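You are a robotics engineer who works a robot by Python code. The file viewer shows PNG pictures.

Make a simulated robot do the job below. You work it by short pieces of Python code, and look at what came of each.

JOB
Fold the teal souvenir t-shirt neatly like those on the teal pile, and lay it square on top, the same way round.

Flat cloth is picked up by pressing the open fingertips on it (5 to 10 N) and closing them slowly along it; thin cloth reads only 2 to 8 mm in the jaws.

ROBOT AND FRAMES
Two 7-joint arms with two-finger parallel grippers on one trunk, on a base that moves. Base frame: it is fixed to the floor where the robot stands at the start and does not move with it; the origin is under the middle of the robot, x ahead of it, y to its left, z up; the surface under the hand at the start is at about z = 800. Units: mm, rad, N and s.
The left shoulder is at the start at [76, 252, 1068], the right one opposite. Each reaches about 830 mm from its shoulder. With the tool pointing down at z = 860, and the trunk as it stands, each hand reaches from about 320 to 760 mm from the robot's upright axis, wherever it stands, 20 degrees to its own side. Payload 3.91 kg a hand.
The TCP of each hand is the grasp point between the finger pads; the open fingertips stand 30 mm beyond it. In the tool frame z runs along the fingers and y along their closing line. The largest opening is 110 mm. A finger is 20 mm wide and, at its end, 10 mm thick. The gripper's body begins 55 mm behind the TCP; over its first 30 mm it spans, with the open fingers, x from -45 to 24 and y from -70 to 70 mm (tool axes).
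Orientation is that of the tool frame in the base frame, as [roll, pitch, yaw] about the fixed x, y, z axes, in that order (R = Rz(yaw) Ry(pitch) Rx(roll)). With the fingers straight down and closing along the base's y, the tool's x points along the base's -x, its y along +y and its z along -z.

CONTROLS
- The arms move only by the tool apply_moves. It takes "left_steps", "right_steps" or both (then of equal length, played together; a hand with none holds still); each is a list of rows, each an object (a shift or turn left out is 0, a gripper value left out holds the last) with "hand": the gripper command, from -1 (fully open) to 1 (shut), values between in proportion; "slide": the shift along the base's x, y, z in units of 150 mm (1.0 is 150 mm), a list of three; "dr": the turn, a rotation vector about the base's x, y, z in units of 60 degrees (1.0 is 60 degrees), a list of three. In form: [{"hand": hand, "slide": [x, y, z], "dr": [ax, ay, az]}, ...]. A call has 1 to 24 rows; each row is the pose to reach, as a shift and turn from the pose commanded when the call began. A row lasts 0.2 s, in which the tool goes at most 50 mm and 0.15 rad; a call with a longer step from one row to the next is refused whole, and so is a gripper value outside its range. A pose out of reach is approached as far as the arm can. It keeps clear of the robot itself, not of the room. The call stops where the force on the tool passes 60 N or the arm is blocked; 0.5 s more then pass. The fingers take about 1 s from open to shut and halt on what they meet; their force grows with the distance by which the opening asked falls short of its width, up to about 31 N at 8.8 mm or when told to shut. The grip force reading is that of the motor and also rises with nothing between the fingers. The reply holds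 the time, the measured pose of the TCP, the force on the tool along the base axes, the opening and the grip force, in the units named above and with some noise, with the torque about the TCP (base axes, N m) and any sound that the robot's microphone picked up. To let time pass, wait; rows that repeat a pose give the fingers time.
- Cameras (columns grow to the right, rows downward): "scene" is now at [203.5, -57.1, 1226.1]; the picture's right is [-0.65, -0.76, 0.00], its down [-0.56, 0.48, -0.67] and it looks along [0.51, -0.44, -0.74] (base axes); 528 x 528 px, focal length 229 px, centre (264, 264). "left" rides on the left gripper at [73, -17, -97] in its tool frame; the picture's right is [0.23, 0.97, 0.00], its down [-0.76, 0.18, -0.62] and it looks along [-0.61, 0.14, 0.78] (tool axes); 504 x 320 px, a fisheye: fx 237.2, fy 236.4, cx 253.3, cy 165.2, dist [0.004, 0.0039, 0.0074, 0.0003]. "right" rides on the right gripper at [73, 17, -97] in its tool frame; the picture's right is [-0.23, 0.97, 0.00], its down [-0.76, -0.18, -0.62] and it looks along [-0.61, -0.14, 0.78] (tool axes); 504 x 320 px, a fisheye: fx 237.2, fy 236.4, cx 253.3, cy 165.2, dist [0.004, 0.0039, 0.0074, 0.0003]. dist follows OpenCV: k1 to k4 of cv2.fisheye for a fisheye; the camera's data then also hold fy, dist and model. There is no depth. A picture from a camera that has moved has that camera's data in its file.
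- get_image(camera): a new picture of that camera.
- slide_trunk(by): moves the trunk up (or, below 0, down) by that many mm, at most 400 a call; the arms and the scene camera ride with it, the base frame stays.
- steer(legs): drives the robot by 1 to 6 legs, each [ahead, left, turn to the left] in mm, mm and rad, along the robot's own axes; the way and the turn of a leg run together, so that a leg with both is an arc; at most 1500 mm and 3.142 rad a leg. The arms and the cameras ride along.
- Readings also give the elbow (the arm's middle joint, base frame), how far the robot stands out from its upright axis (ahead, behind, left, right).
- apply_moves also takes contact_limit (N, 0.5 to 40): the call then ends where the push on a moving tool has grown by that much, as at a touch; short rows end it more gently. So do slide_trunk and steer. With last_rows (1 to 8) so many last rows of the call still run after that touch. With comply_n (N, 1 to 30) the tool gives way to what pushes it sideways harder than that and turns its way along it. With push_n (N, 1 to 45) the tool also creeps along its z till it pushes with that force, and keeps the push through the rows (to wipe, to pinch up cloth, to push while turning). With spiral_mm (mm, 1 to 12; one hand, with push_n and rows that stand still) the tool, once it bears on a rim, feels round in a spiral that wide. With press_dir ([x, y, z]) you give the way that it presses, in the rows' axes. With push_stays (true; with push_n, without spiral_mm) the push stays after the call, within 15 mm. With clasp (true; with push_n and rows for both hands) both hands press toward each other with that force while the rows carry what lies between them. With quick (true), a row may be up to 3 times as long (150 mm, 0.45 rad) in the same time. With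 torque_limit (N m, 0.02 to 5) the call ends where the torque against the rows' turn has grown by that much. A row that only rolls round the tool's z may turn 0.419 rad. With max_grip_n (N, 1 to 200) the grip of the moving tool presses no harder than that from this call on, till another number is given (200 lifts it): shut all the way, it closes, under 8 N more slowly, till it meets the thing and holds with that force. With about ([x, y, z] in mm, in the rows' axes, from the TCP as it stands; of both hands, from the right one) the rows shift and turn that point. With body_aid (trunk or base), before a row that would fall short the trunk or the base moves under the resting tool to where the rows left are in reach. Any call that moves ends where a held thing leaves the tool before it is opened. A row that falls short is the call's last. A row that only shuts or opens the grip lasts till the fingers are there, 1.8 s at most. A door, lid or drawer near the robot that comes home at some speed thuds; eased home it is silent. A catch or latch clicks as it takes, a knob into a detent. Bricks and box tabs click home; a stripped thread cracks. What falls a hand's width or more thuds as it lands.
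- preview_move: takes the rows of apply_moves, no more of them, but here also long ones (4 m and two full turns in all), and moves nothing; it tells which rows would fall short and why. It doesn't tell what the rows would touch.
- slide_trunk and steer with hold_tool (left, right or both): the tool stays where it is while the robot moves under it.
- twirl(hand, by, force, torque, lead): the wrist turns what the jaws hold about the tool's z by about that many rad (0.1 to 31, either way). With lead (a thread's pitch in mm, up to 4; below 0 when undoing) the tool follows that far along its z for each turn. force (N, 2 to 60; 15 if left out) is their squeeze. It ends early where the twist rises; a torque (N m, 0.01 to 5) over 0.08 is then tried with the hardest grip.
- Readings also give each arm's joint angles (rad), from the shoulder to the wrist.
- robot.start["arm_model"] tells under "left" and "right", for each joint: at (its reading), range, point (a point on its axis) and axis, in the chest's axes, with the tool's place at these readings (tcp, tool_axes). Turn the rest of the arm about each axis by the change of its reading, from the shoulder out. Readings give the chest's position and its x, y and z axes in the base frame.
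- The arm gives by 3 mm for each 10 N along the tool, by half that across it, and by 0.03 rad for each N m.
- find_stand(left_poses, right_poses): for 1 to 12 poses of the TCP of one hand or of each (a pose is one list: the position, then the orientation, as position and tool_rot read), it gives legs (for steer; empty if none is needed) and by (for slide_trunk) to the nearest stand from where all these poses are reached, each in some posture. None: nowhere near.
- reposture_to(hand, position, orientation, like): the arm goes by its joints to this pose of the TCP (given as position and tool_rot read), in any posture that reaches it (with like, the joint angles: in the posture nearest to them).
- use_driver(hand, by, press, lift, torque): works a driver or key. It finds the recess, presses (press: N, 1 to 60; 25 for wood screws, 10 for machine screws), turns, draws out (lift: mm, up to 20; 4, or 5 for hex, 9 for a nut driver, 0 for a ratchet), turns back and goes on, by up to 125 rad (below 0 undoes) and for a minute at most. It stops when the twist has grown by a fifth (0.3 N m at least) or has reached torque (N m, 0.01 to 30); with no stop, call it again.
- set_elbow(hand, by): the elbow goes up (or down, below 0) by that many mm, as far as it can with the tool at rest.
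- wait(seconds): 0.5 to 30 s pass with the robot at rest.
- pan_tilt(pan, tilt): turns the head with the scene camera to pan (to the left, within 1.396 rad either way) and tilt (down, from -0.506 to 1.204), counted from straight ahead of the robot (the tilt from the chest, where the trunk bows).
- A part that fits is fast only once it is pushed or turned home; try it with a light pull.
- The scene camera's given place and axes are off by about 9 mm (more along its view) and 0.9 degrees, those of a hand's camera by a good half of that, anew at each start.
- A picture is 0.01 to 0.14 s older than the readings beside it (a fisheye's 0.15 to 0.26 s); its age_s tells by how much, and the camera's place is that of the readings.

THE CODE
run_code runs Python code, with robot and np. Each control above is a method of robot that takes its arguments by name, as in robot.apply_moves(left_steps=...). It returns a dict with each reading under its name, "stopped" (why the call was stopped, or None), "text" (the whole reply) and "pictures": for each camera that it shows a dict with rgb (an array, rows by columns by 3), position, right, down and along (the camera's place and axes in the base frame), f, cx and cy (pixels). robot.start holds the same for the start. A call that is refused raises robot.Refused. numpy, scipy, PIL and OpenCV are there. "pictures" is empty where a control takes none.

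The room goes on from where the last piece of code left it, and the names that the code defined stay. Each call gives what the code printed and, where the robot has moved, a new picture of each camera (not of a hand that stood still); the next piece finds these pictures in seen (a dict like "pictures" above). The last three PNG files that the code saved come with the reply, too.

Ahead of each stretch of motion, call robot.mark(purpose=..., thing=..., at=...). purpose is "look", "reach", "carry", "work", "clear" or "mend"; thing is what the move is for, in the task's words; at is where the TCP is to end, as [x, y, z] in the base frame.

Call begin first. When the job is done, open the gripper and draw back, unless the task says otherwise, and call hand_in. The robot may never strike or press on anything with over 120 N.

Request:
begin()

```text
The code runs in /workdir/runs/start0.
time_s: 0.0
left_position: [430.8, -20.2, 1136.9]
left_tool_rot: [-3.135, 0.003, -3.14]
left_contact_force: [0.0, 0.0, 0.0]
left_moment: [0.0, 0.0, 0.0]
left_finger_gap: 110.0
left_finger_force: 0.0
left_joint angles: [2.688, 0.145, -1.48, 1.47, 2.115, -1.772, 1.41]
left_elbow: [357.0, 271.1, 1248.0]
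right_position: [355.6, -480.9, 1119.6]
right_tool_rot: [3.138, 0.002, -3.135]
right_contact_force: [0.0, 0.0, 0.0]
right_moment: [0.0, 0.0, 0.0]
right_finger_gap: 110.0
right_finger_force: 0.1
right_joint angles: [0.827, 2.169, 0.003, 1.845, 2.217, -1.682, 0.223]
right_elbow: [54.9, -527.1, 1257.1]
trunk travel left (down, up): [-332.0, 183.0]
robot x, y, heading: [-0.5, -0.4, -0.001]
stands out: [480.0, 310.0, 330.0, 600.0]
chest position: [59.0, -0.1, 1079.0]
chest axes: [[0.8492, 0.0, -0.5281], [0.0, 1.0, 0.0], [0.5281, 0.0, 0.8492]]
head pan, tilt: [-0.709, 0.833]
at 0 s; pictures: scene, right, left
```

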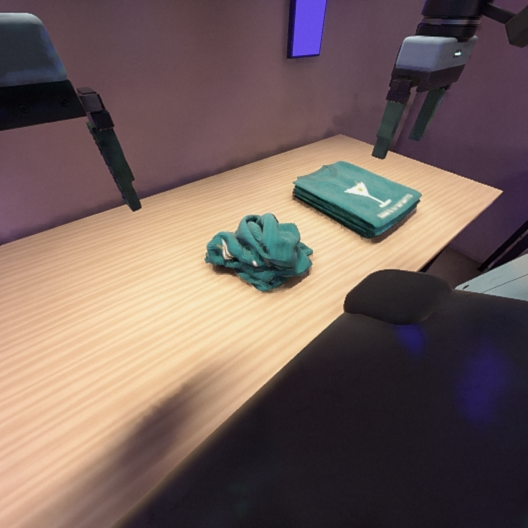

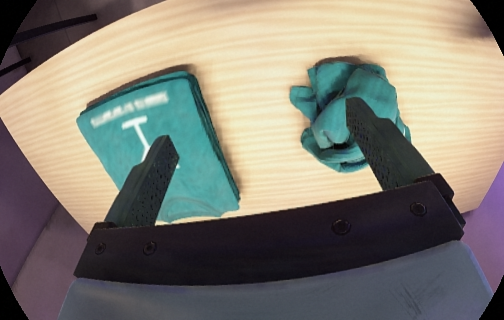

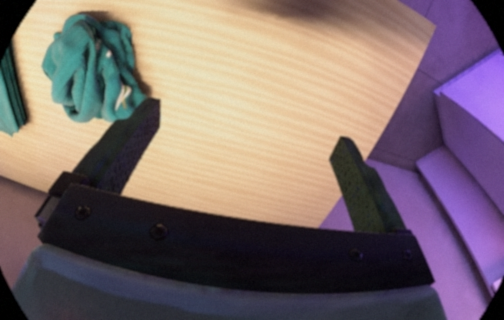

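```python
import numpy as np, cv2, json
from PIL import Image
S=robot.start
print(S.keys())
for k,v in S['pictures'].items():
    print(k,{a:(b if a!='rgb' else b.shape) for a,b in v.items()})
print(S['arm_model'])
def save(img,name,scale=2,crop=None):
    if crop is not None:
        x0,y0,x1,y1=crop; img=img[y0:y1,x0:x1]
    im=cv2.resize(np.ascontiguousarray(img),None,fx=scale,fy=scale,interpolation=cv2.INTER_CUBIC)
    Image.fromarray(im).save(name)
save(S['pictures']['scene']['rgb'],'a.png',4,(180,130,440,310))
save(S['pictures']['right']['rgb'],'b.png',2.5)
save(S['pictures']['left']['rgb'],'c.png',2.5)
```

```text
dict_keys(['stopped', 'text', 'time_s', 'left_position', 'left_tool_rot', 'left_contact_force', 'left_moment', 'left_finger_gap', 'left_finger_force', 'left_joint angles', 'left_elbow', 'right_position', 'right_tool_rot', 'right_contact_force', 'right_moment', 'right_finger_gap', 'right_finger_force', 'right_joint angles', 'right_elbow', 'trunk travel left (down, up)', 'robot x, y, heading', 'stands out', 'chest position', 'chest axes', 'head pan, tilt', 'pictures', 'arm_model'])
scene {'position': array([ 203.5,  -57.1, 1226.1]), 'right': array([-0.6513, -0.7589,  0.    ]), 'down': array([-0.5615,  0.4819, -0.6727]), 'along': array([ 0.5105, -0.4381, -0.7399]), 'f': 229.4, 'cx': 264.0, 'cy': 264.0, 'age_s': 0.025, 'rgb': (528, 528, 3)}
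right {'position': array([ 282.1, -464.9, 1217.1]), 'right': array([0.2221, 0.975 , 0.0045]), 'down': array([ 0.7616, -0.1764,  0.6236]), 'along': array([ 0.6088, -0.135 , -0.7817]), 'f': 237.2, 'cx': 253.3, 'cy': 165.2, 'fy': 236.4, 'dist': array([0.004 , 0.0039, 0.0074, 0.0003]), 'model': 'fisheye', 'age_s': 0.222, 'rgb': (320, 504, 3)}
left {'position': array([ 357.6,  -36.6, 1233.6]), 'right': array([-0.2282,  0.9736, -0.006 ]), 'down': array([0.759 , 0.1817, 0.6252]), 'along': array([ 0.6098,  0.1381, -0.7805]), 'f': 237.2, 'cx': 253.3, 'cy': 165.2, 'fy': 236.4, 'dist': array([0.004 , 0.0039, 0.0074, 0.0003]), 'model': 'fisheye', 'age_s': 0.177, 'rgb': (320, 504, 3)}
{'left': {'at': [2.68851, 0.14521, -1.47934, 1.46957, 2.11482, -1.77203, 1.41058], 'range': [[-1.15192, 2.96706], [-0.40143, 2.56563], [-2.56563, 2.56563], [0.03491, 2.51327], [-2.86234, 2.86234], [-2.00713, 2.00713], [-3.00197, 3.00197]], 'point': [[20.0, 182.0, 0.0], [20.0, 252.0, 0.0], [63.2, 266.5, 88.8], [163.6, 270.6, 301.2], [179.0, 183.0, 352.6], [184.2, -18.7, 406.6], [213.4, -19.1, 360.0]], 'axis': [[0.0, -1.0, 0.0], [-0.8991, 0.0, 0.4377], [-0.4331, -0.1447, -0.8896], [0.9011, -0.0904, -0.424], [-0.0249, 0.9657, -0.2586], [-0.8367, -0.1616, -0.5232], [-0.5311, 0.0062, 0.8473]], 'slides': [False, False, False, False, False, False, False], 'tcp': [285.1, -19.9, 245.6], 'tool_axes': [[-0.8473, -0.0022, -0.5311], [0.0015, 1.0, -0.0064], [0.5311, -0.0062, -0.8473]]}, 'right': {'at': [0.82764, 2.16927, 0.00297, 1.84516, 2.21692, -1.68215, 0.22323], 'range': [[-1.15192, 2.96706], [-0.40143, 2.56563], [-2.56563, 2.56563], [0.03491, 2.51327], [-2.86234, 2.86234], [-2.00713, 2.00713], [-3.00197, 3.00197]], 'point': [[20.0, -182.0, 0.0], [20.0, -252.0, 0.0], [-21.4, -334.5, 38.1], [-97.8, -526.9, 149.0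], [-29.4, -528.6, 225.7], [129.7, -481.5, 352.5], [158.8, -481.3, 305.9]], 'axis': [[0.0, -1.0, 0.0], [-0.6766, 0.0, -0.7364], [-0.4149, -0.8262, 0.3812], [-0.6104, 0.5634, 0.5567], [0.7619, 0.2255, 0.6071], [0.1947, -0.9738, 0.1175], [0.5292, 0.0034, -0.8485]], 'slides': [False, False, False, False, False, False, False], 'tcp': [230.3, -480.8, 191.3], 'tool_axes': [[-0.8485, -0.0062, -0.5292], [-0.007, 1.0, -0.0003], [0.5292, 0.0034, -0.8485]]}}
at 0 s; pictures: a.png, b.png, c.png
```

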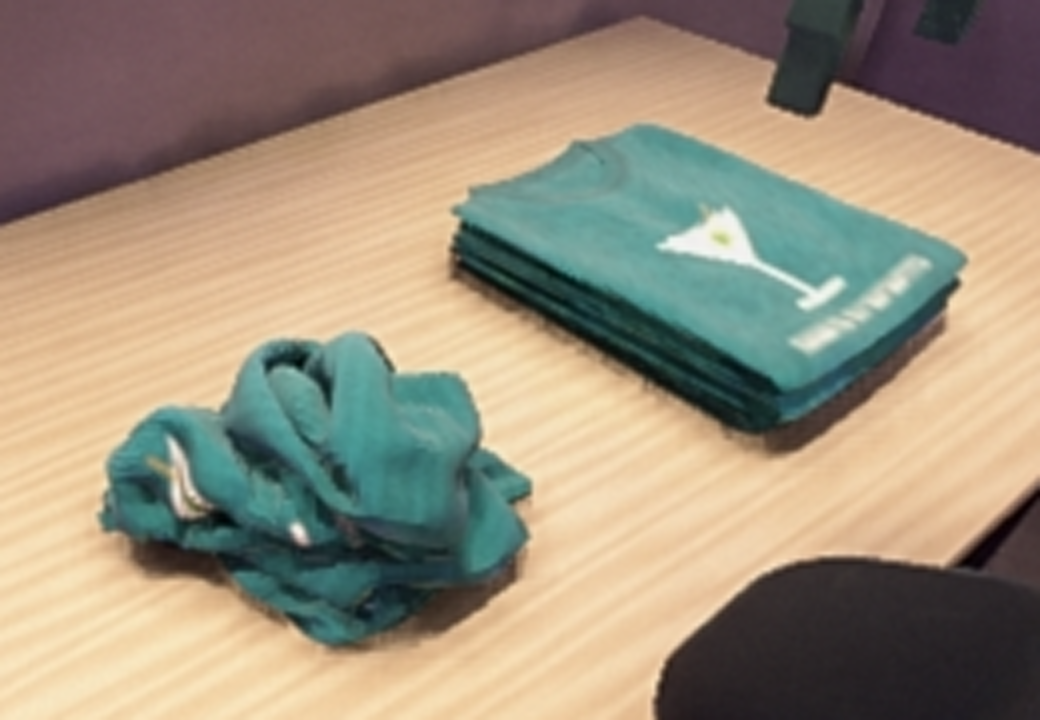

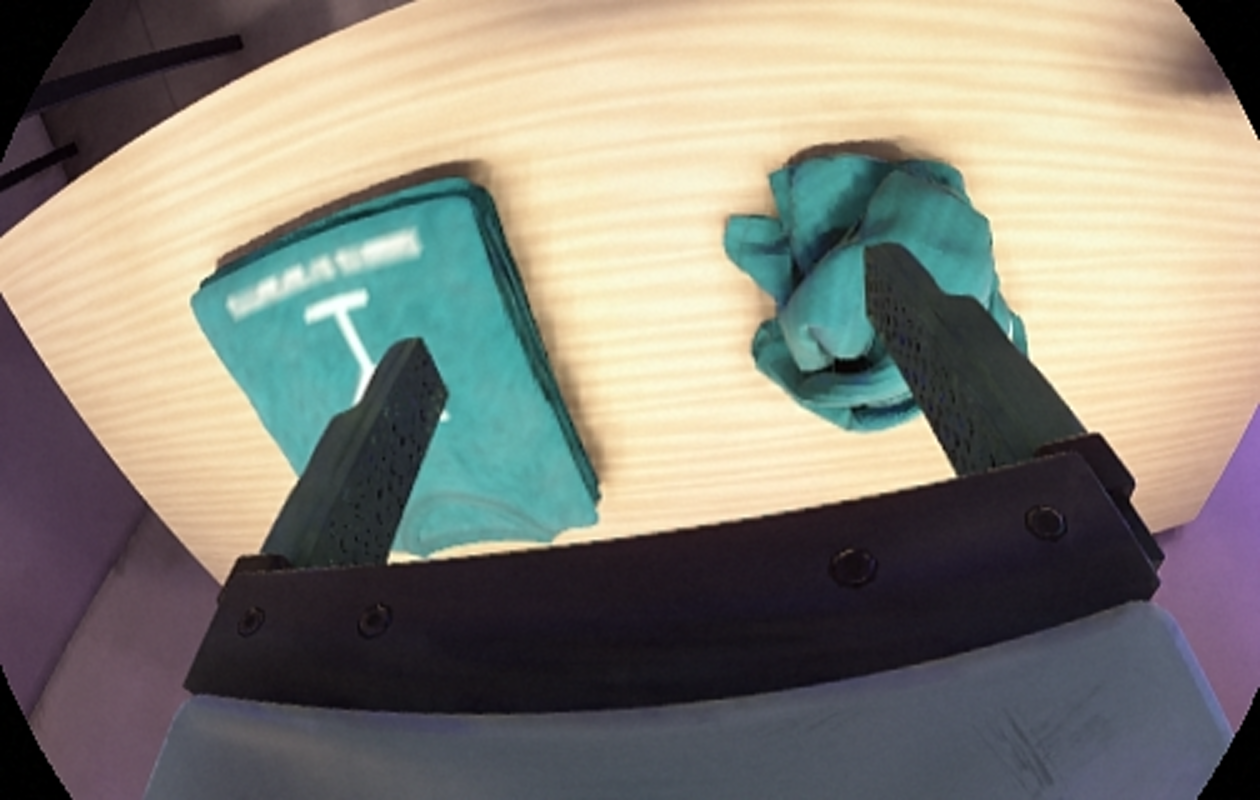

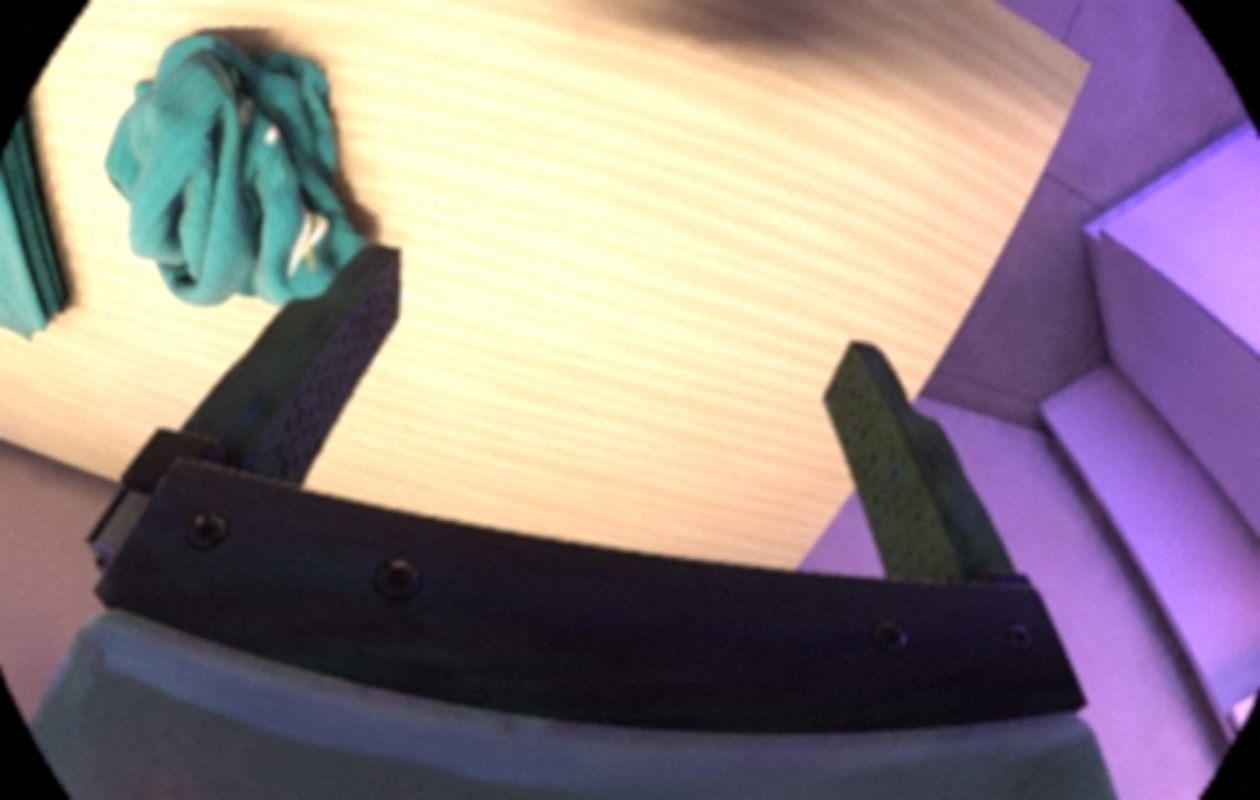

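```python
from scipy.spatial.transform import Rotation as Rot
def ray(c,u,v):
    u=np.asarray(u,float);v=np.asarray(v,float)
    x=(u-c['cx'])/c['f']; y=(v-c['cy'])/c.get('fy',c['f'])
    if c.get('model')=='fisheye':
        td=np.hypot(x,y); k=c['dist']; t=td.copy()
        for _ in range(10):
            t=td/(1+k[0]*t**2+k[1]*t**4+k[2]*t**6+k[3]*t**8)
        s=np.sin(t)/np.maximum(td,1e-9); d=np.stack([x*s,y*s,np.cos(t)],-1)
    else:
        d=np.stack([x,y,np.ones_like(x)],-1)
    R=np.array([c['right'],c['down'],c['along']])
    d=d@R
    return d/np.linalg.norm(d,axis=-1,keepdims=True)
def unproj(c,u,v,z=800):
    d=ray(c,u,v); p=np.array(c['position'])
    t=(z-p[2])/d[...,2]
    return p+d*t[...,None]
def proj(c,P):
    P=np.asarray(P,float)
    R=np.array([c['right'],c['down'],c['along']])
    q=(P-np.array(c['position']))@R.T
    if c.get('model')=='fisheye':
        r=np.hypot(q[...,0],q[...,1]); t=np.arctan2(r,q[...,2]); k=c['dist']
        td=t*(1+k[0]*t**2+k[1]*t**4+k[2]*t**6+k[3]*t**8)
        s=td/np.maximum(r,1e-9)
        return np.stack([c['cx']+c['f']*q[...,0]*s,c['cy']+c['fy']*q[...,1]*s],-1)
    zz=np.where(q[...,2]>1,q[...,2],1e-3)
    return np.stack([c['cx']+c['f']*q[...,0]/zz,c['cy']+c['f']*q[...,1]/zz],-1)
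def tri(obs):
    A=np.zeros((3,3));b=np.zeros(3)
    for c,u,v in obs:
        d=ray(c,u,v);M=np.eye(3)-np.outer(d,d);A+=M;b+=M@np.array(c['position'])
    p=np.linalg.solve(A,b)
    e=[np.linalg.norm(np.cross(ray(c,u,v),p-np.array(c['position']))) for c,u,v in obs]
    return p.round(1),np.round(e,1)
def ortho(c,z=800,xr=(150,950),yr=(-950,650),s=0.8,grid=100,name=None):
    # up = +x, left = +y
    W=int((yr[1]-yr[0])*s);H=int((xr[1]-xr[0])*s)
    Y,X=np.meshgrid(yr[1]-np.arange(W)/s,xr[1]-np.arange(H)/s)
    uv=proj(c,np.stack([X,Y,np.full_like(X,z)],-1)).astype(np.float32)
    im=cv2.remap(np.ascontiguousarray(c['rgb']),uv[...,0],uv[...,1],cv2.INTER_CUBIC)
    if grid:
        ov=im.copy()
        for x in range(int(np.ceil(xr[0]/grid))*grid,int(xr[1])+1,grid):
            r=int((xr[1]-x)*s);cv2.line(ov,(0,r),(W,r),(0,0,255),1)
        for y in range(int(np.ceil(yr[0]/grid))*grid,int(yr[1])+1,grid):
            r=int((yr[1]-y)*s);cv2.line(ov,(r,0),(r,H),(0,0,255),1)
        im=cv2.addWeighted(im,0.75,ov,0.25,0)
        for x in range(int(np.ceil(xr[0]/grid))*grid,int(xr[1])+1,grid):
            r=int((xr[1]-x)*s);cv2.putText(im,str(x),(2,r-2),0,0.42,(255,0,0),1)
        for y in range(int(np.ceil(yr[0]/grid))*grid,int(yr[1])+1,grid):
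            r=int((yr[1]-y)*s);cv2.putText(im,str(y),(r+2,12),0,0.42,(255,0,0),1)
    if name: Image.fromarray(im).save(name)
    return im
P0=S['pictures']
ortho(P0['scene'],name='a.png');ortho(P0['right'],name='b.png');ortho(P0['left'],name='c.png')
sc,rc,lc=P0['scene'],P0['right'],P0['left']
def zc(u,v): return (180+(u+.5)/4-.5,130+(v+.5)/4-.5)
def zr(u,v): return ((u+.5)/2.5-.5,(v+.5)/2.5-.5)
print('near right table corner',tri([(sc,503,191),(rc,*zr(-10,250))]))
print('pile near-left',tri([(sc,*zc(783,392)),(rc,*zr(466,196))]))
print('pile near-right',tri([(sc,*zc(968,258)),(rc,*zr(192,296))]))
print('pile far-left',tri([(sc,*zc(452,210)),(rc,*zr(596,523))]))
print('glass foot',tri([(sc,*zc(820,294)),(rc,*zr(337,306))]))
```

```text
near right table corner (array([  213. , -1206.9,   788.3]), array([0.7, 0.7]))
pile near-left (array([ 373.3, -597.6,  838.4]), array([3.5, 3.5]))
pile near-right (array([ 372.5, -873.6,  831.6]), array([3.6, 3.6]))
pile far-left (array([ 684.5, -592.3,  848.9]), array([3.7, 3.7]))
glass foot (array([ 424.9, -736. ,  831. ]), array([1.6, 1.6]))
at 0 s; pictures: a.png, b.png, c.png
```

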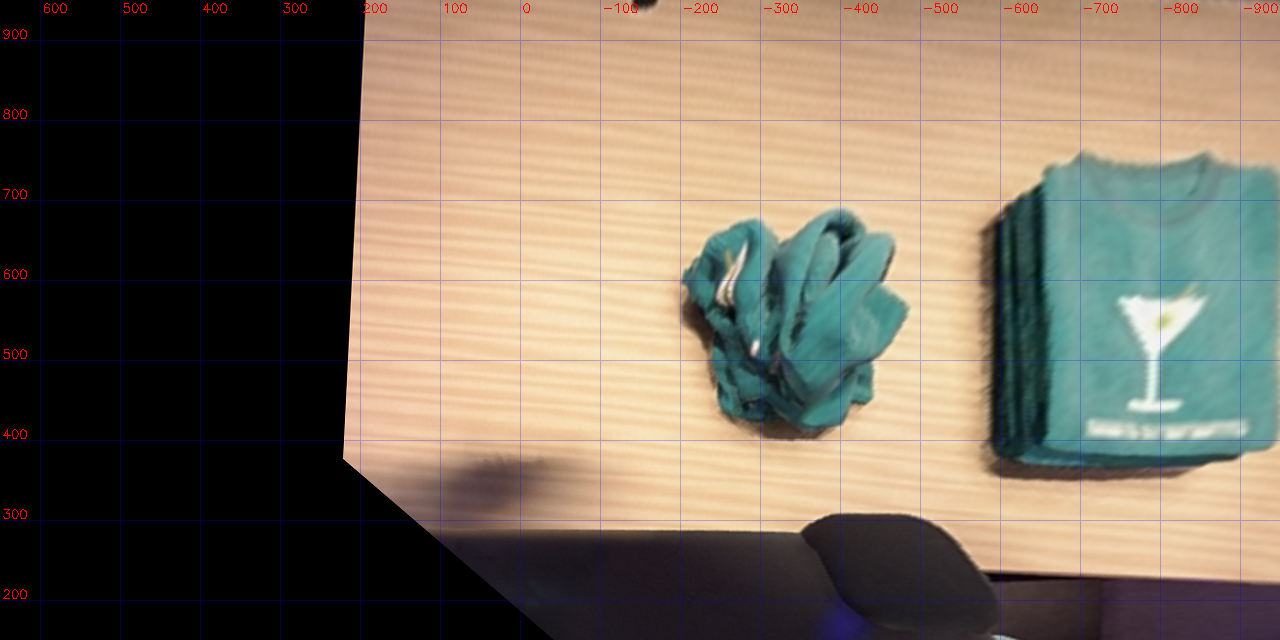

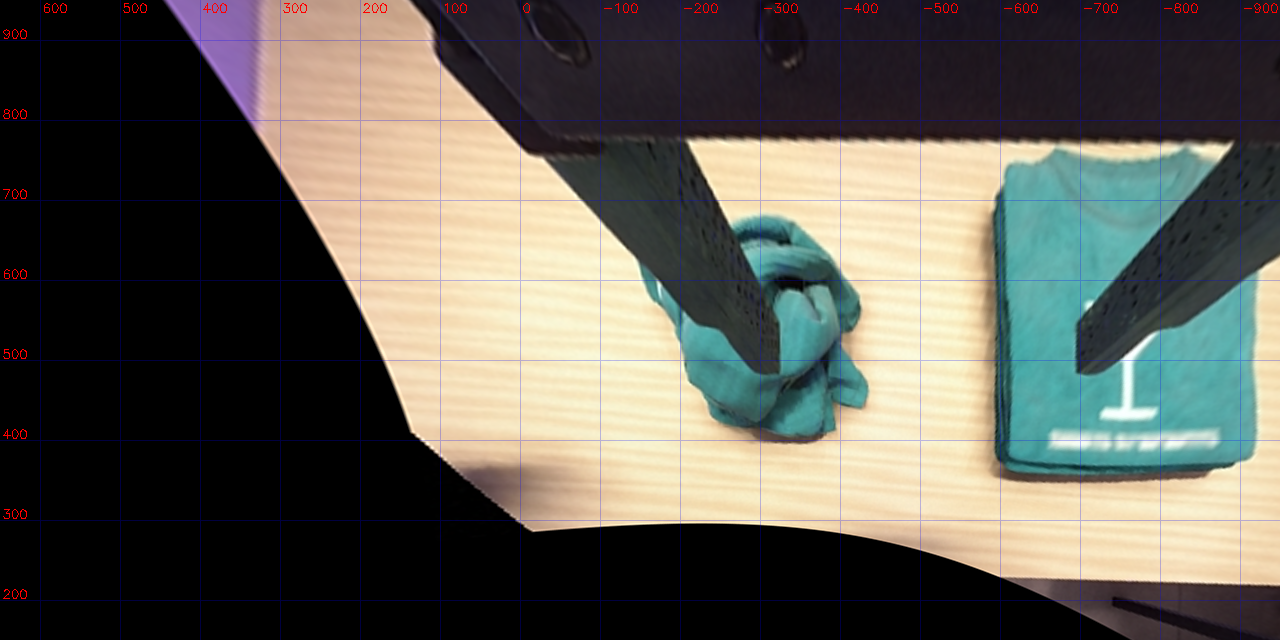

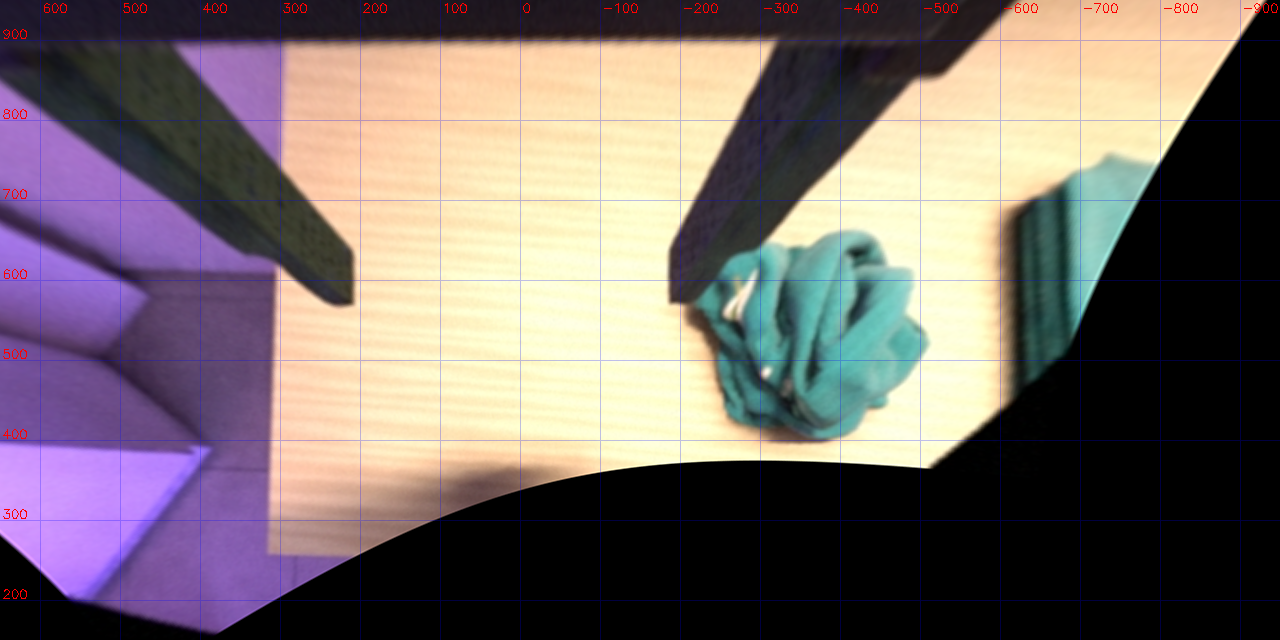

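```python
def shot(cam,n=4):
    cs=[robot.get_image(camera=cam)['pictures'][cam] for _ in range(n)]
    c=dict(cs[-1]); c['rgb']=np.mean([k['rgb'].astype(float) for k in cs],0).round().astype(np.uint8)
    return c
sc=shot('scene',6);rc=shot('right',6);lc=shot('left',6)
def enh(img,g=0.8,sh=1.0):
    f=img.astype(np.float32)/255
    f=f+sh*(f-cv2.GaussianBlur(f,(0,0),1.2))
    return (np.clip(f,0,1)**g*255).astype(np.uint8)
save(enh(sc['rgb']),'a.png',9,(198,205,320,298))
save(enh(rc['rgb']),'b.png',7,(280,45,420,180))
save(enh(lc['rgb']),'c.png',7,(30,0,170,130))
print(unproj(sc,[338,503,0,420],[133,191,245,271],800))
print(robot.get_image(camera='scene')['text'])
for x in (750,800,850,900):
    print(x,robot.find_stand(left_poses=[[x,200,830,np.pi,0,np.pi]],right_poses=[[x,-300,830,np.pi,0,np.pi]]))
```

```text
[[  947.3612544  -1204.65848354   800.        ]
 [  212.11024236 -1177.07066      800.        ]
 [ 1017.19500055   189.11858777   800.        ]
 [  231.77460744  -583.5274935    800.        ]]
taken
750 {'stopped': None, 'text': 'legs: [[225.0, -75.0, 0.0]]\nby: 100.0', 'legs': [[225.0, -75.0, 0.0]], 'by': 100.0, 'pictures': {}}
800 {'stopped': None, 'text': 'legs: [[225.0, -75.0, 0.0]]\nby: 100.0', 'legs': [[225.0, -75.0, 0.0]], 'by': 100.0, 'pictures': {}}
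850 {'stopped': None, 'text': 'legs: [[225.0, -75.0, 0.0]]\nby: 100.0', 'legs': [[225.0, -75.0, 0.0]], 'by': 100.0, 'pictures': {}}
900 {'stopped': None, 'text': 'legs: [[675.0, 450.0, 0.0], [0.0, 0.0, -0.262]]\nby: 100.0', 'legs': [[675.0, 450.0, 0.0], [0.0, 0.0, -0.262]], 'by': 100.0, 'pictures': {}}
at 0 s; pictures: scene, a.png, b.png, c.png
```

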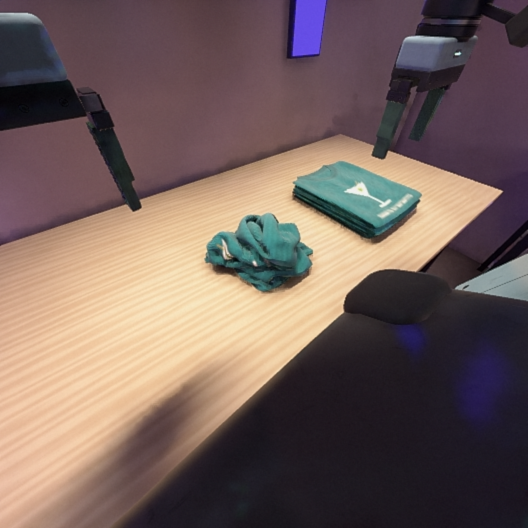

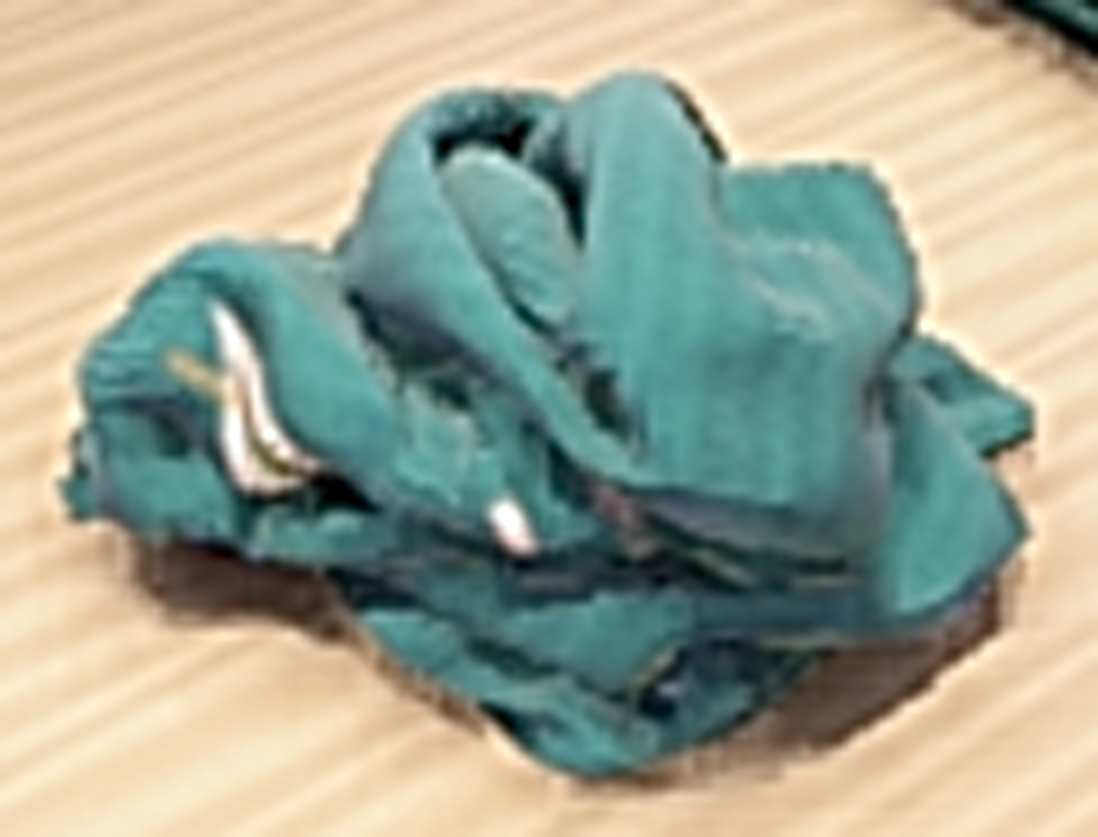

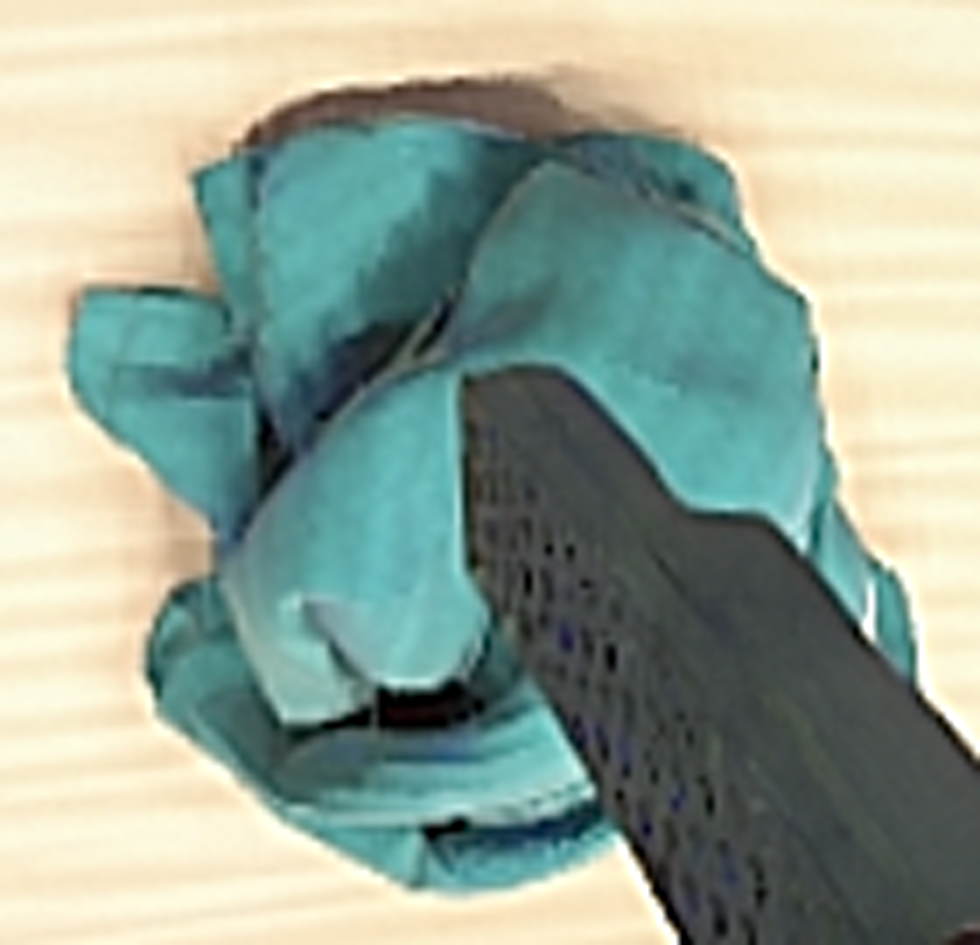

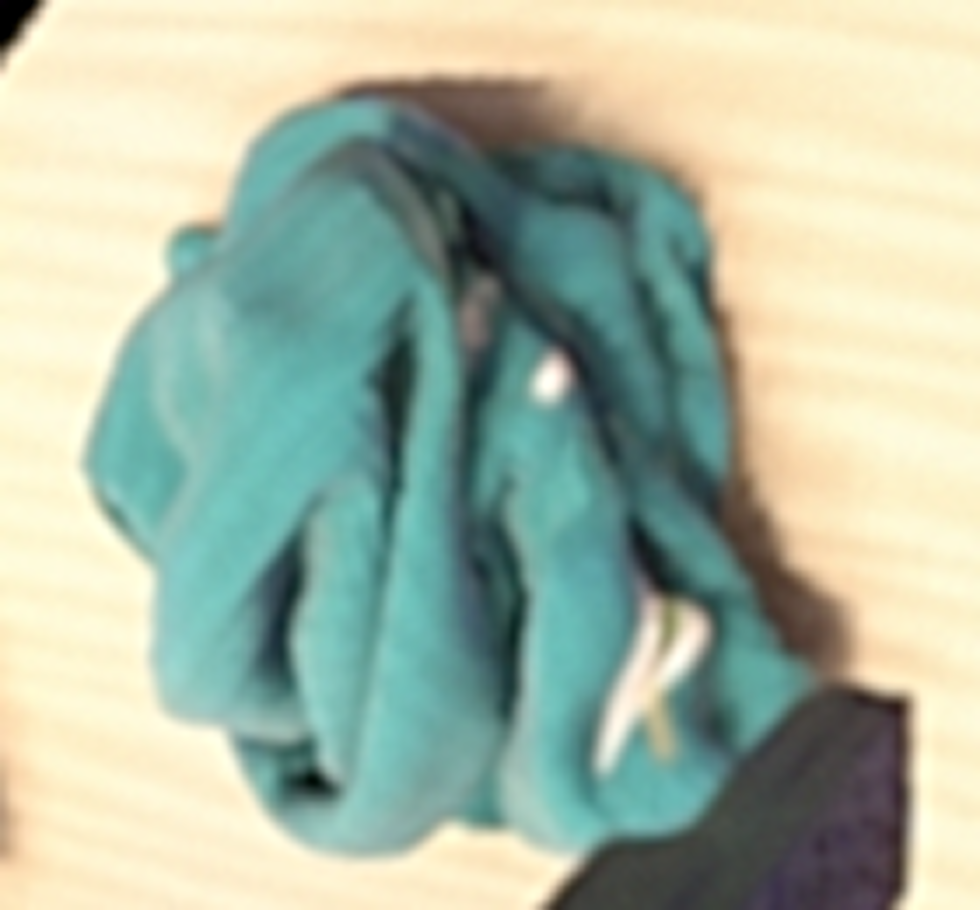

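```python
ST={'last':S}
def upd(r):
    if 'left_position' in r: ST['last']=r
    return r
def pose(h):
    r=ST['last']; return np.array(r[h+'_position'],float),Rot.from_euler('xyz',r[h+'_tool_rot'])
def ori(z,y):
    z=np.array(z,float);z/=np.linalg.norm(z);y=np.array(y,float);y-=z*(y@z);y/=np.linalg.norm(y)
    return Rot.from_matrix(np.stack([np.cross(y,z),y,z],1))
DOWN=ori([0,0,-1],[0,1,0])
def D(yaw=0,tilt=0,tdir=None):
    # fingers down, turned by yaw (deg) about z, then leaned by tilt (deg) so that the tips point toward azimuth tdir (default: yaw)
    if tdir is None: tdir=yaw
    a=np.radians(tdir); ax=np.array([np.sin(a),-np.cos(a),0])
    return Rot.from_rotvec(ax*np.radians(tilt))*Rot.from_euler('z',yaw,degrees=True)*DOWN
def row(h,p,R,g=None):
    p0,R0=pose(h)
    d={'slide':((np.array(p)-p0)/150).tolist(),'dr':((R*R0.inv()).as_rotvec()/(np.pi/3)).tolist()}
    if g is not None:d['hand']=float(np.clip(g,-1,1))
    return d
def prev(h,pts):
    r=robot.preview_move(**{h+'_steps':[row(h,p,R) for p,R in pts]})
    return r['text']
for x,t in ((680,0),(720,0),(760,0),(800,30),(850,45),(900,60)):
    print(x,t,prev('left',[([x,200,830],D(0,t))]))
for p,R in (([500,-150,1500],D(0,90)),([500,-150,1650],D(0,90)),([500,-150,1400],D(0,0)),([500,-150,1500],D(0,45)),([500,-100,1600],D(45,90)),([500,-100,1700],D(45,110))):
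    print(p,prev('right',[(p,R)]))
```

```text
680 0 every row is in reach
720 0 left hand would fall short: row 1 (row 1: the arm is stretched; short by 7.0 mm and 0.0 rad; the last pose is in reach with the trunk moved by -50.0 mm; with body_aid the robot looks for a place from which the rows are in reach)
760 0 left hand would fall short: row 1 (row 1: the arm is stretched; short by 69.0 mm and 0.0 rad; no clear posture reaches the last pose from here; it does with the base 100.0 mm ahead and 0.0 to the left; it does with the tool turned by [0.0, -0.524, 0.0] rad about the base axes; with body_aid the robot looks for a place from which the rows are in reach)
800 30 every row is in reach
850 45 left hand would fall short: row 1 (row 1: the arm is stretched; short by 12.0 mm and 0.017 rad; the last pose is in reach with the trunk moved by -50.0 mm; with body_aid the robot looks for a place from which the rows are in reach)
900 60 left hand would fall short: row 1 (row 1: the arm is stretched; short by 48.0 mm and 0.087 rad; the last pose is in reach with the trunk moved by -150.0 mm; with body_aid the robot looks for a place from which the rows are in reach)
[500, -150, 1500] right hand would fall short: row 1 (row 1: joint 2 at its end (1 is at the shoulder); short by 25.0 mm and 0.07 rad; another posture of the arm reaches the last pose; with body_aid the robot looks for a place from which the rows are in reach)
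[500, -150, 1650] right hand would fall short: row 1 (row 1: joint 2 at its end (1 is at the shoulder); short by 182.0 mm and 0.454 rad; the last pose is in reach with the trunk moved by 50.0 mm; with body_aid the robot looks for a place from which the rows are in reach)
[500, -150, 1400] right hand would fall short: row 1 (row 1: joint 2, 6 at its end (1 is at the shoulder); short by 178.0 mm and 0.0 rad; the last pose is in reach with the trunk moved by 100.0 mm; with body_aid the robot looks for a place from which the rows are in reach)
[500, -150, 1500] right hand would fall short: row 1 (row 1: joint 2 at its end (1 is at the shoulder); short by 155.0 mm and 0.227 rad; the last pose is in reach with the trunk moved by 100.0 mm; with body_aid the robot looks for a place from which the rows are in reach)
[500, -100, 1600] right hand would fall short: row 1 (row 1: joint 2 at its end (1 is at the shoulder); short by 82.0 mm and 0.227 rad; another posture of the arm reaches the last pose; with body_aid the robot looks for a place from which the rows are in reach)
[500, -100, 1700] right hand would fall short: row 1 (row 1: joint 2 at its end (1 is at the shoulder); short by 132.0 mm and 0.367 rad; the last pose is in reach with the trunk moved by 100.0 mm; with body_aid the robot looks for a place from which the rows are in reach)
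at 0 s; pictures: scene
```

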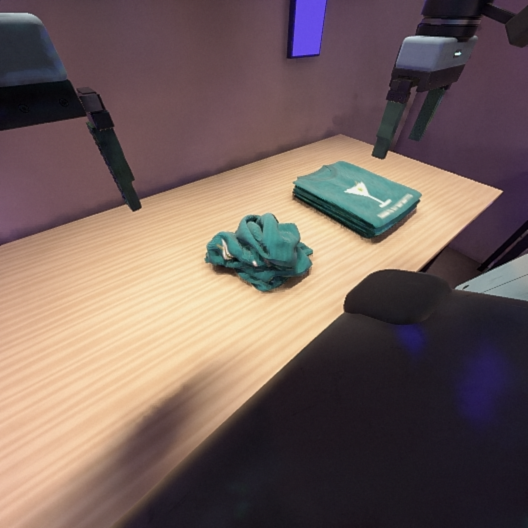

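```python
def Z(o,s): return lambda u,v:(o[0]+(u+.5)/s-.5,o[1]+(v+.5)/s-.5)
zs,zr,zl=Z((198,205),9),Z((280,45),7),Z((30,0),7)
print('top corner',tri([(sc,*zs(872,172)),(rc,*zr(285,720)),(lc,*zl(88,465))]))
print('top bump',tri([(sc,*zs(630,78)),(rc,*zr(430,685)),(lc,*zl(180,710))]))
print('tab',tri([(sc,*zs(1030,425)),(rc,*zr(82,292)),(lc,*zl(180,235))]))
print('near corner',tri([(sc,*zs(850,555)),(rc,*zr(545,165)),(lc,*zl(360,145))]))
AM=S['arm_model']
def fk(h,q,full=False):
    m=AM[h];T=np.eye(4);pts=[];axs=[]
    for i in range(7):
        a=np.array(m['axis'][i]);p=np.array(m['point'][i])
        pts.append(T[:3,:3]@p+T[:3,3]);axs.append(T[:3,:3]@a)
        R=Rot.from_rotvec(a*(q[i]-m['at'][i])).as_matrix();M=np.eye(4);M[:3,:3]=R;M[:3,3]=p-R@p;T=T@M
    p=T[:3,:3]@np.array(m['tcp'])+T[:3,3];R=T[:3,:3]@np.array(m['tool_axes']).T
    return (p,R,np.array(pts),np.array(axs)) if full else (p,R)
def chest(r=None):
    r=r or ST['last'];return np.array(r['chest position']),np.array(r['chest axes']).T
for h in('left','right'):
    c,C=chest();p,R=fk(h,S[h+'_joint angles']);print(c+C@p,Rot.from_matrix(C@R).as_euler('xyz'))
```

```text
top corner (array([ 495. , -401.9,  896.9]), array([12.6, 19.9, 10.1]))
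top bump (array([ 536.8, -363.1,  902.6]), array([ 7.5, 19.5, 13.7]))
tab (array([ 438.1, -427.8,  816.1]), array([6.7, 3.5, 6.4]))
near corner (array([ 407.1, -319.5,  863.5]), array([7.2, 4.7, 5.8]))
[ 430.76356887  -19.99678695 1136.54189423] [-3.13621778e+00  2.81349854e-03 -3.14023826e+00]
[ 355.69067774 -480.90050991 1119.62888321] [ 3.13777061e+00  9.20409210e-04 -3.13524422e+00]
at 0 s; pictures: none, as the robot has not moved
```

```python
print(unproj(rc,[96,10,30],[17,42,60],0))
robot.mark(purpose='reach',thing='teal t-shirt',at=[400,-380,1000])
r=upd(robot.steer(legs=[[0,-140,0]]));print(r['text'])
r=upd(robot.pan_tilt(pan=-0.15,tilt=0.85));print(r['text'])
```

```text
[[   43.96854871 -1270.90156709     0.        ]
 [ -173.92951524 -2030.91423346     0.        ]
 [   29.02077674 -1912.49833939     0.        ]]
time_s: 1.7
left_position: [430.7, -162.8, 1137.0]
left_tool_rot: [-3.138, 0.003, 3.142]
left_contact_force: [-0.1, -0.2, 0.1]
left_moment: [0.02, -0.02, 0.0]
left_finger_gap: 110.0
left_finger_force: 0.0
left_joint angles: [2.688, 0.145, -1.48, 1.47, 2.115, -1.773, 1.41]
left_elbow: [357.9, 130.0, 1247.9]
right_position: [354.0, -623.3, 1119.1]
right_tool_rot: [3.137, 0.002, -3.139]
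right_contact_force: [0.1, -0.4, 0.2]
right_moment: [0.04, 0.02, 0.0]
right_finger_gap: 110.0
right_finger_force: 0.1
right_joint angles: [0.827, 2.169, 0.003, 1.845, 2.217, -1.682, 0.223]
right_elbow: [53.0, -667.0, 1256.8]
trunk travel left (down, up): [-332.0, 183.0]
robot x, y, heading: [-1.1, -138.7, -0.002]
stands out: [480.0, 310.0, 330.0, 600.0]
chest position: [58.6, -141.6, 1078.9]
chest axes: [[0.8492, -0.0017, -0.5281], [0.0029, 1.0, 0.0015], [0.5281, -0.0028, 0.8492]]
head pan, tilt: [-0.71, 0.833]
time_s: 3.7
left_position: [430.6, -161.7, 1136.9]
left_tool_rot: [-3.135, 0.003, 3.141]
left_contact_force: [0.0, 0.0, 0.0]
left_moment: [0.01, -0.02, 0.0]
left_finger_gap: 110.0
left_finger_force: 0.0
left_joint angles: [2.688, 0.145, -1.48, 1.47, 2.115, -1.772, 1.41]
left_elbow: [358.0, 129.0, 1247.9]
right_position: [354.1, -622.0, 1119.7]
right_tool_rot: [3.138, 0.002, -3.139]
right_contact_force: [0.1, 0.1, 0.2]
right_moment: [-0.01, 0.01, 0.0]
right_finger_gap: 110.0
right_finger_force: 0.1
right_joint angles: [0.827, 2.169, 0.003, 1.845, 2.217, -1.682, 0.223]
right_elbow: [53.0, -667.0, 1256.8]
trunk travel left (down, up): [-332.0, 183.0]
robot x, y, heading: [-1.1, -139.2, -0.002]
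stands out: [480.0, 310.0, 330.0, 600.0]
chest position: [58.7, -140.7, 1079.0]
chest axes: [[0.8492, -0.0025, -0.5281], [0.003, 1.0, 0.0], [0.5281, -0.0016, 0.8492]]
head pan, tilt: [-0.148, 0.85]
at 4 s; pictures: scene, right, left
```

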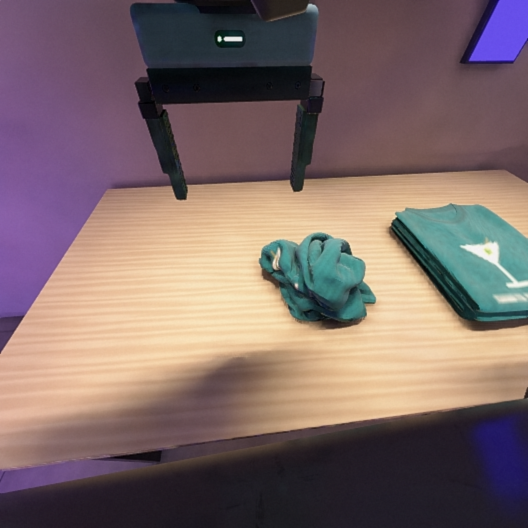

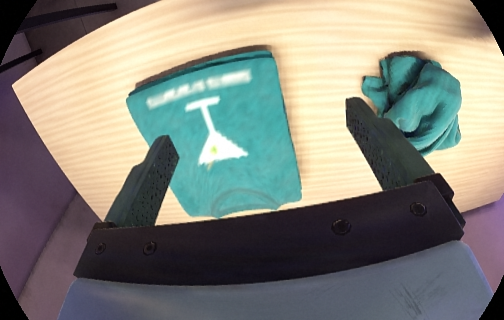

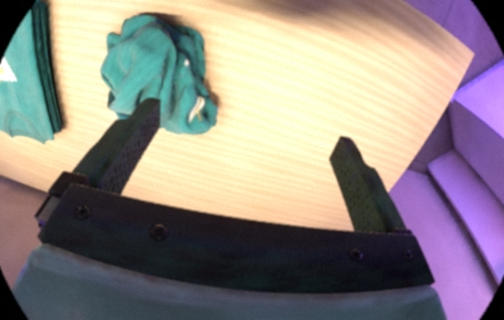

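```python
sc1=shot('scene',5);rc1=shot('right',6);lc1=shot('left',4)
ortho(rc1,z=838,xr=(320,760),yr=(-960,-520),s=2,grid=50,name='a.png')
from scipy.interpolate import PchipInterpolator
from scipy.spatial.transform import Slerp
def dense(h,wps,n=200):
    # wps: list of (p,R,g); None keeps the last
    p0,R0=pose(h);P=[p0];Rs=[R0];G=[GR[h]]
    for w in wps:
        P.append(np.array(w[0],float) if w[0] is not None else P[-1]);Rs.append(w[1] if len(w)>1 and w[1] is not None else Rs[-1]);G.append(w[2] if len(w)>2 and w[2] is not None else G[-1])
    return np.array(P),Rot.concatenate(Rs),np.array(G,float)
GR={'left':-1.,'right':-1.}
def plan(L=None,R=None,v=42,w=0.13,smooth=True):
    hs={h:dense(h,x) for h,x in(('left',L),('right',R)) if x}
    k=len(next(iter(hs.values()))[0])
    dur=np.zeros(k-1)
    for P,Rs,G in hs.values():
        dur=np.maximum(dur,np.maximum(np.linalg.norm(np.diff(P,axis=0),axis=1)/v,(Rs[1:]*Rs[:-1].inv()).magnitude()/w))
    dur=np.maximum(dur,0.3);T=np.r_[0,np.cumsum(dur)]
    tt=np.linspace(0,T[-1],600);f={}
    cost=np.zeros(599)
    for h,(P,Rs,G) in hs.items():
        fp=PchipInterpolator(T,P) if smooth and k>2 else (lambda t,P=P:np.stack([np.interp(t,T,P[:,i]) for i in range(3)],-1))
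        fr=Slerp(T,Rs);f[h]=(fp,fr,G)
        rr=fr(tt);cost=np.maximum(cost,np.maximum(np.linalg.norm(np.diff(fp(tt),axis=0),axis=1)/v,(rr[1:]*rr[:-1].inv()).magnitude()/w))
    s=np.r_[0,np.cumsum(cost+1e-6)];n=max(1,int(np.ceil(s[-1])))
    ts=np.clip(np.interp(np.linspace(0,s[-1],n+1)[1:],s,tt),0,T[-1])
    return {h:[(fp(t),fr(t),float(np.interp(t,T,G))) for t in ts] for h,(fp,fr,G) in f.items()}
def check(pl):
    n=len(next(iter(pl.values())));idx=np.unique(np.linspace(0,n-1,min(n,24)).round().astype(int))
    return str(n)+' rows: '+robot.preview_move(**{h+'_steps':[row(h,*pl[h][i][:2]) for i in idx] for h in pl})['text']
def brief(r):
    o=[]
    for h in('left','right'):
        R=Rot.from_euler('xyz',r[h+'_tool_rot']).as_matrix()
        o.append(f"{h}: p={r[h+'_position']} z={R[:,2].round(2)} y={R[:,1].round(2)} F={r[h+'_contact_force']} gap={r[h+'_finger_gap']} gf={r[h+'_finger_force']} q={np.round(r[h+'_joint angles'],2).tolist()} el={np.round(r[h+'_elbow']).tolist()}")
    known=('time_s','left_','right_','trunk travel','robot x','stands out','chest ','head pan')
    ex=[l for l in r['text'].split('\n') if not l.startswith(known)]
    print('t',r['time_s'],'stopped:',r['stopped'],'chest',r['chest position'],ex);print('\n'.join(o))
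def play(pl,quiet=False,**kw):
    n=len(next(iter(pl.values())));m=int(np.ceil(n/24));
    for ch in np.array_split(np.arange(n),m):
        r=upd(robot.apply_moves(**{h+'_steps':[row(h,*pl[h][i]) for i in ch] for h in pl},**kw))
        for h in pl: GR[h]=pl[h][ch[-1]][2]
        if r['stopped']: break
    if not quiet: brief(r)
    return r
def go(L=None,R=None,v=42,w=0.13,smooth=True,force=False,**kw):
    pl=plan(L,R,v,w,smooth);t=check(pl)
    if 'every row is in reach' not in t:
        print('PREVIEW',t)
        if not force: raise RuntimeError('not in reach')
    return play(pl,**kw)
robot.mark(purpose='reach',thing='teal t-shirt',at=[440,-385,1010])
r=go(L=[([430,60,1100],D(-20,10))],R=[([440,-385,1010],D(0,0),-0.5)])
```

```text
t 5.5 stopped: None chest [58.9, -140.5, 1079.4] ["left joints allow a turn about the tool's z of: [3.84, -2.094]", "right joints allow a turn about the tool's z of: [2.269, -4.014]"]
left: p=[429.9, 60.6, 1100.0] z=[ 0.17 -0.06 -0.98] y=[ 0.34  0.94 -0.  ] F=[-0.5, 0.3, 0.0] gap=110.0 gf=0.0 q=[2.59, 0.85, -1.41, 2.03, 1.94, -1.76, 0.9] el=[291.0, 342.0, 1181.0]
right: p=[440.3, -384.8, 1009.7] z=[ 0. -0. -1.] y=[-0.  1. -0.] F=[0.3, -0.2, 0.6] gap=82.0 gf=0.0 q=[-0.02, 2.4, 0.74, 2.04, 2.18, -1.27, 0.89] el=[235.0, -602.0, 1274.0]
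at 5 s; pictures: scene, right, left, a.png
```

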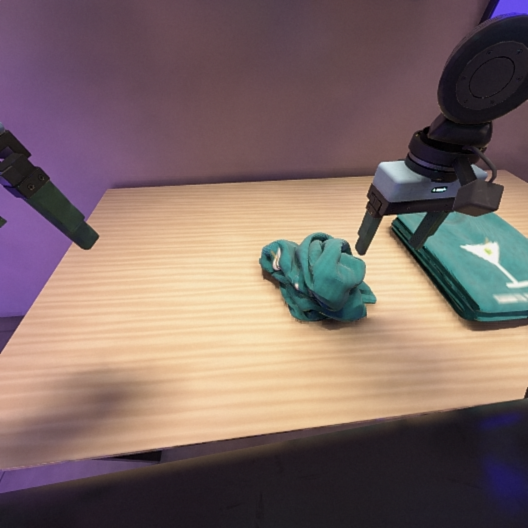

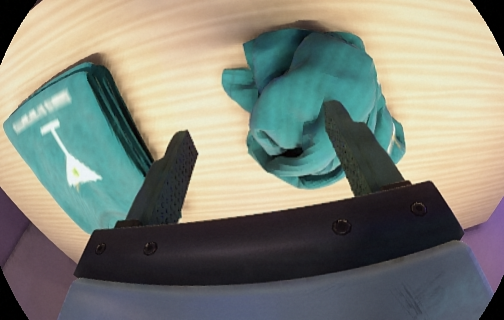

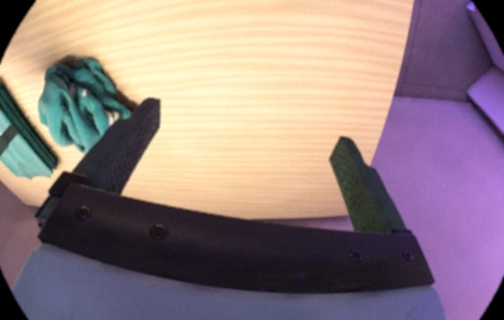

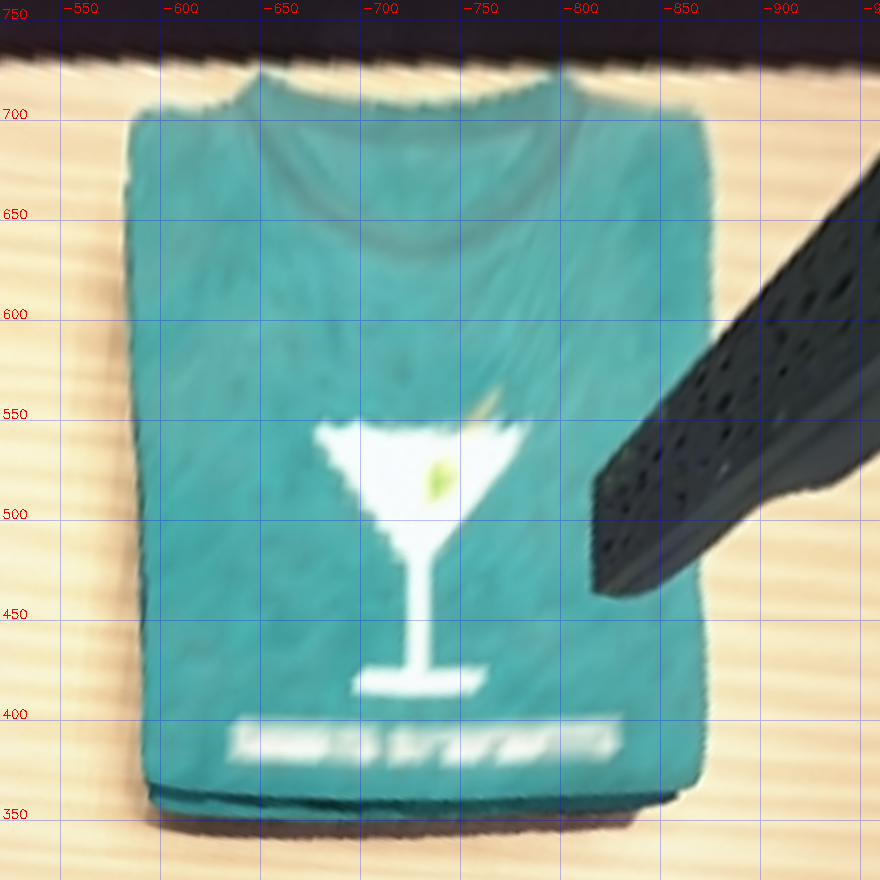

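```python
rc2=shot('right',6);sc2=shot('scene',6)
save(enh(rc2['rgb'],sh=0.7),'a.png',5,(210,15,420,200))
save(enh(sc2['rgb'],sh=0.7),'b.png',8,(252,222,385,332))
save(enh(rc1['rgb'],sh=0.7),'c.png',8,(350,40,475,165))
```

```text
at 5 s; pictures: a.png, b.png, c.png
```

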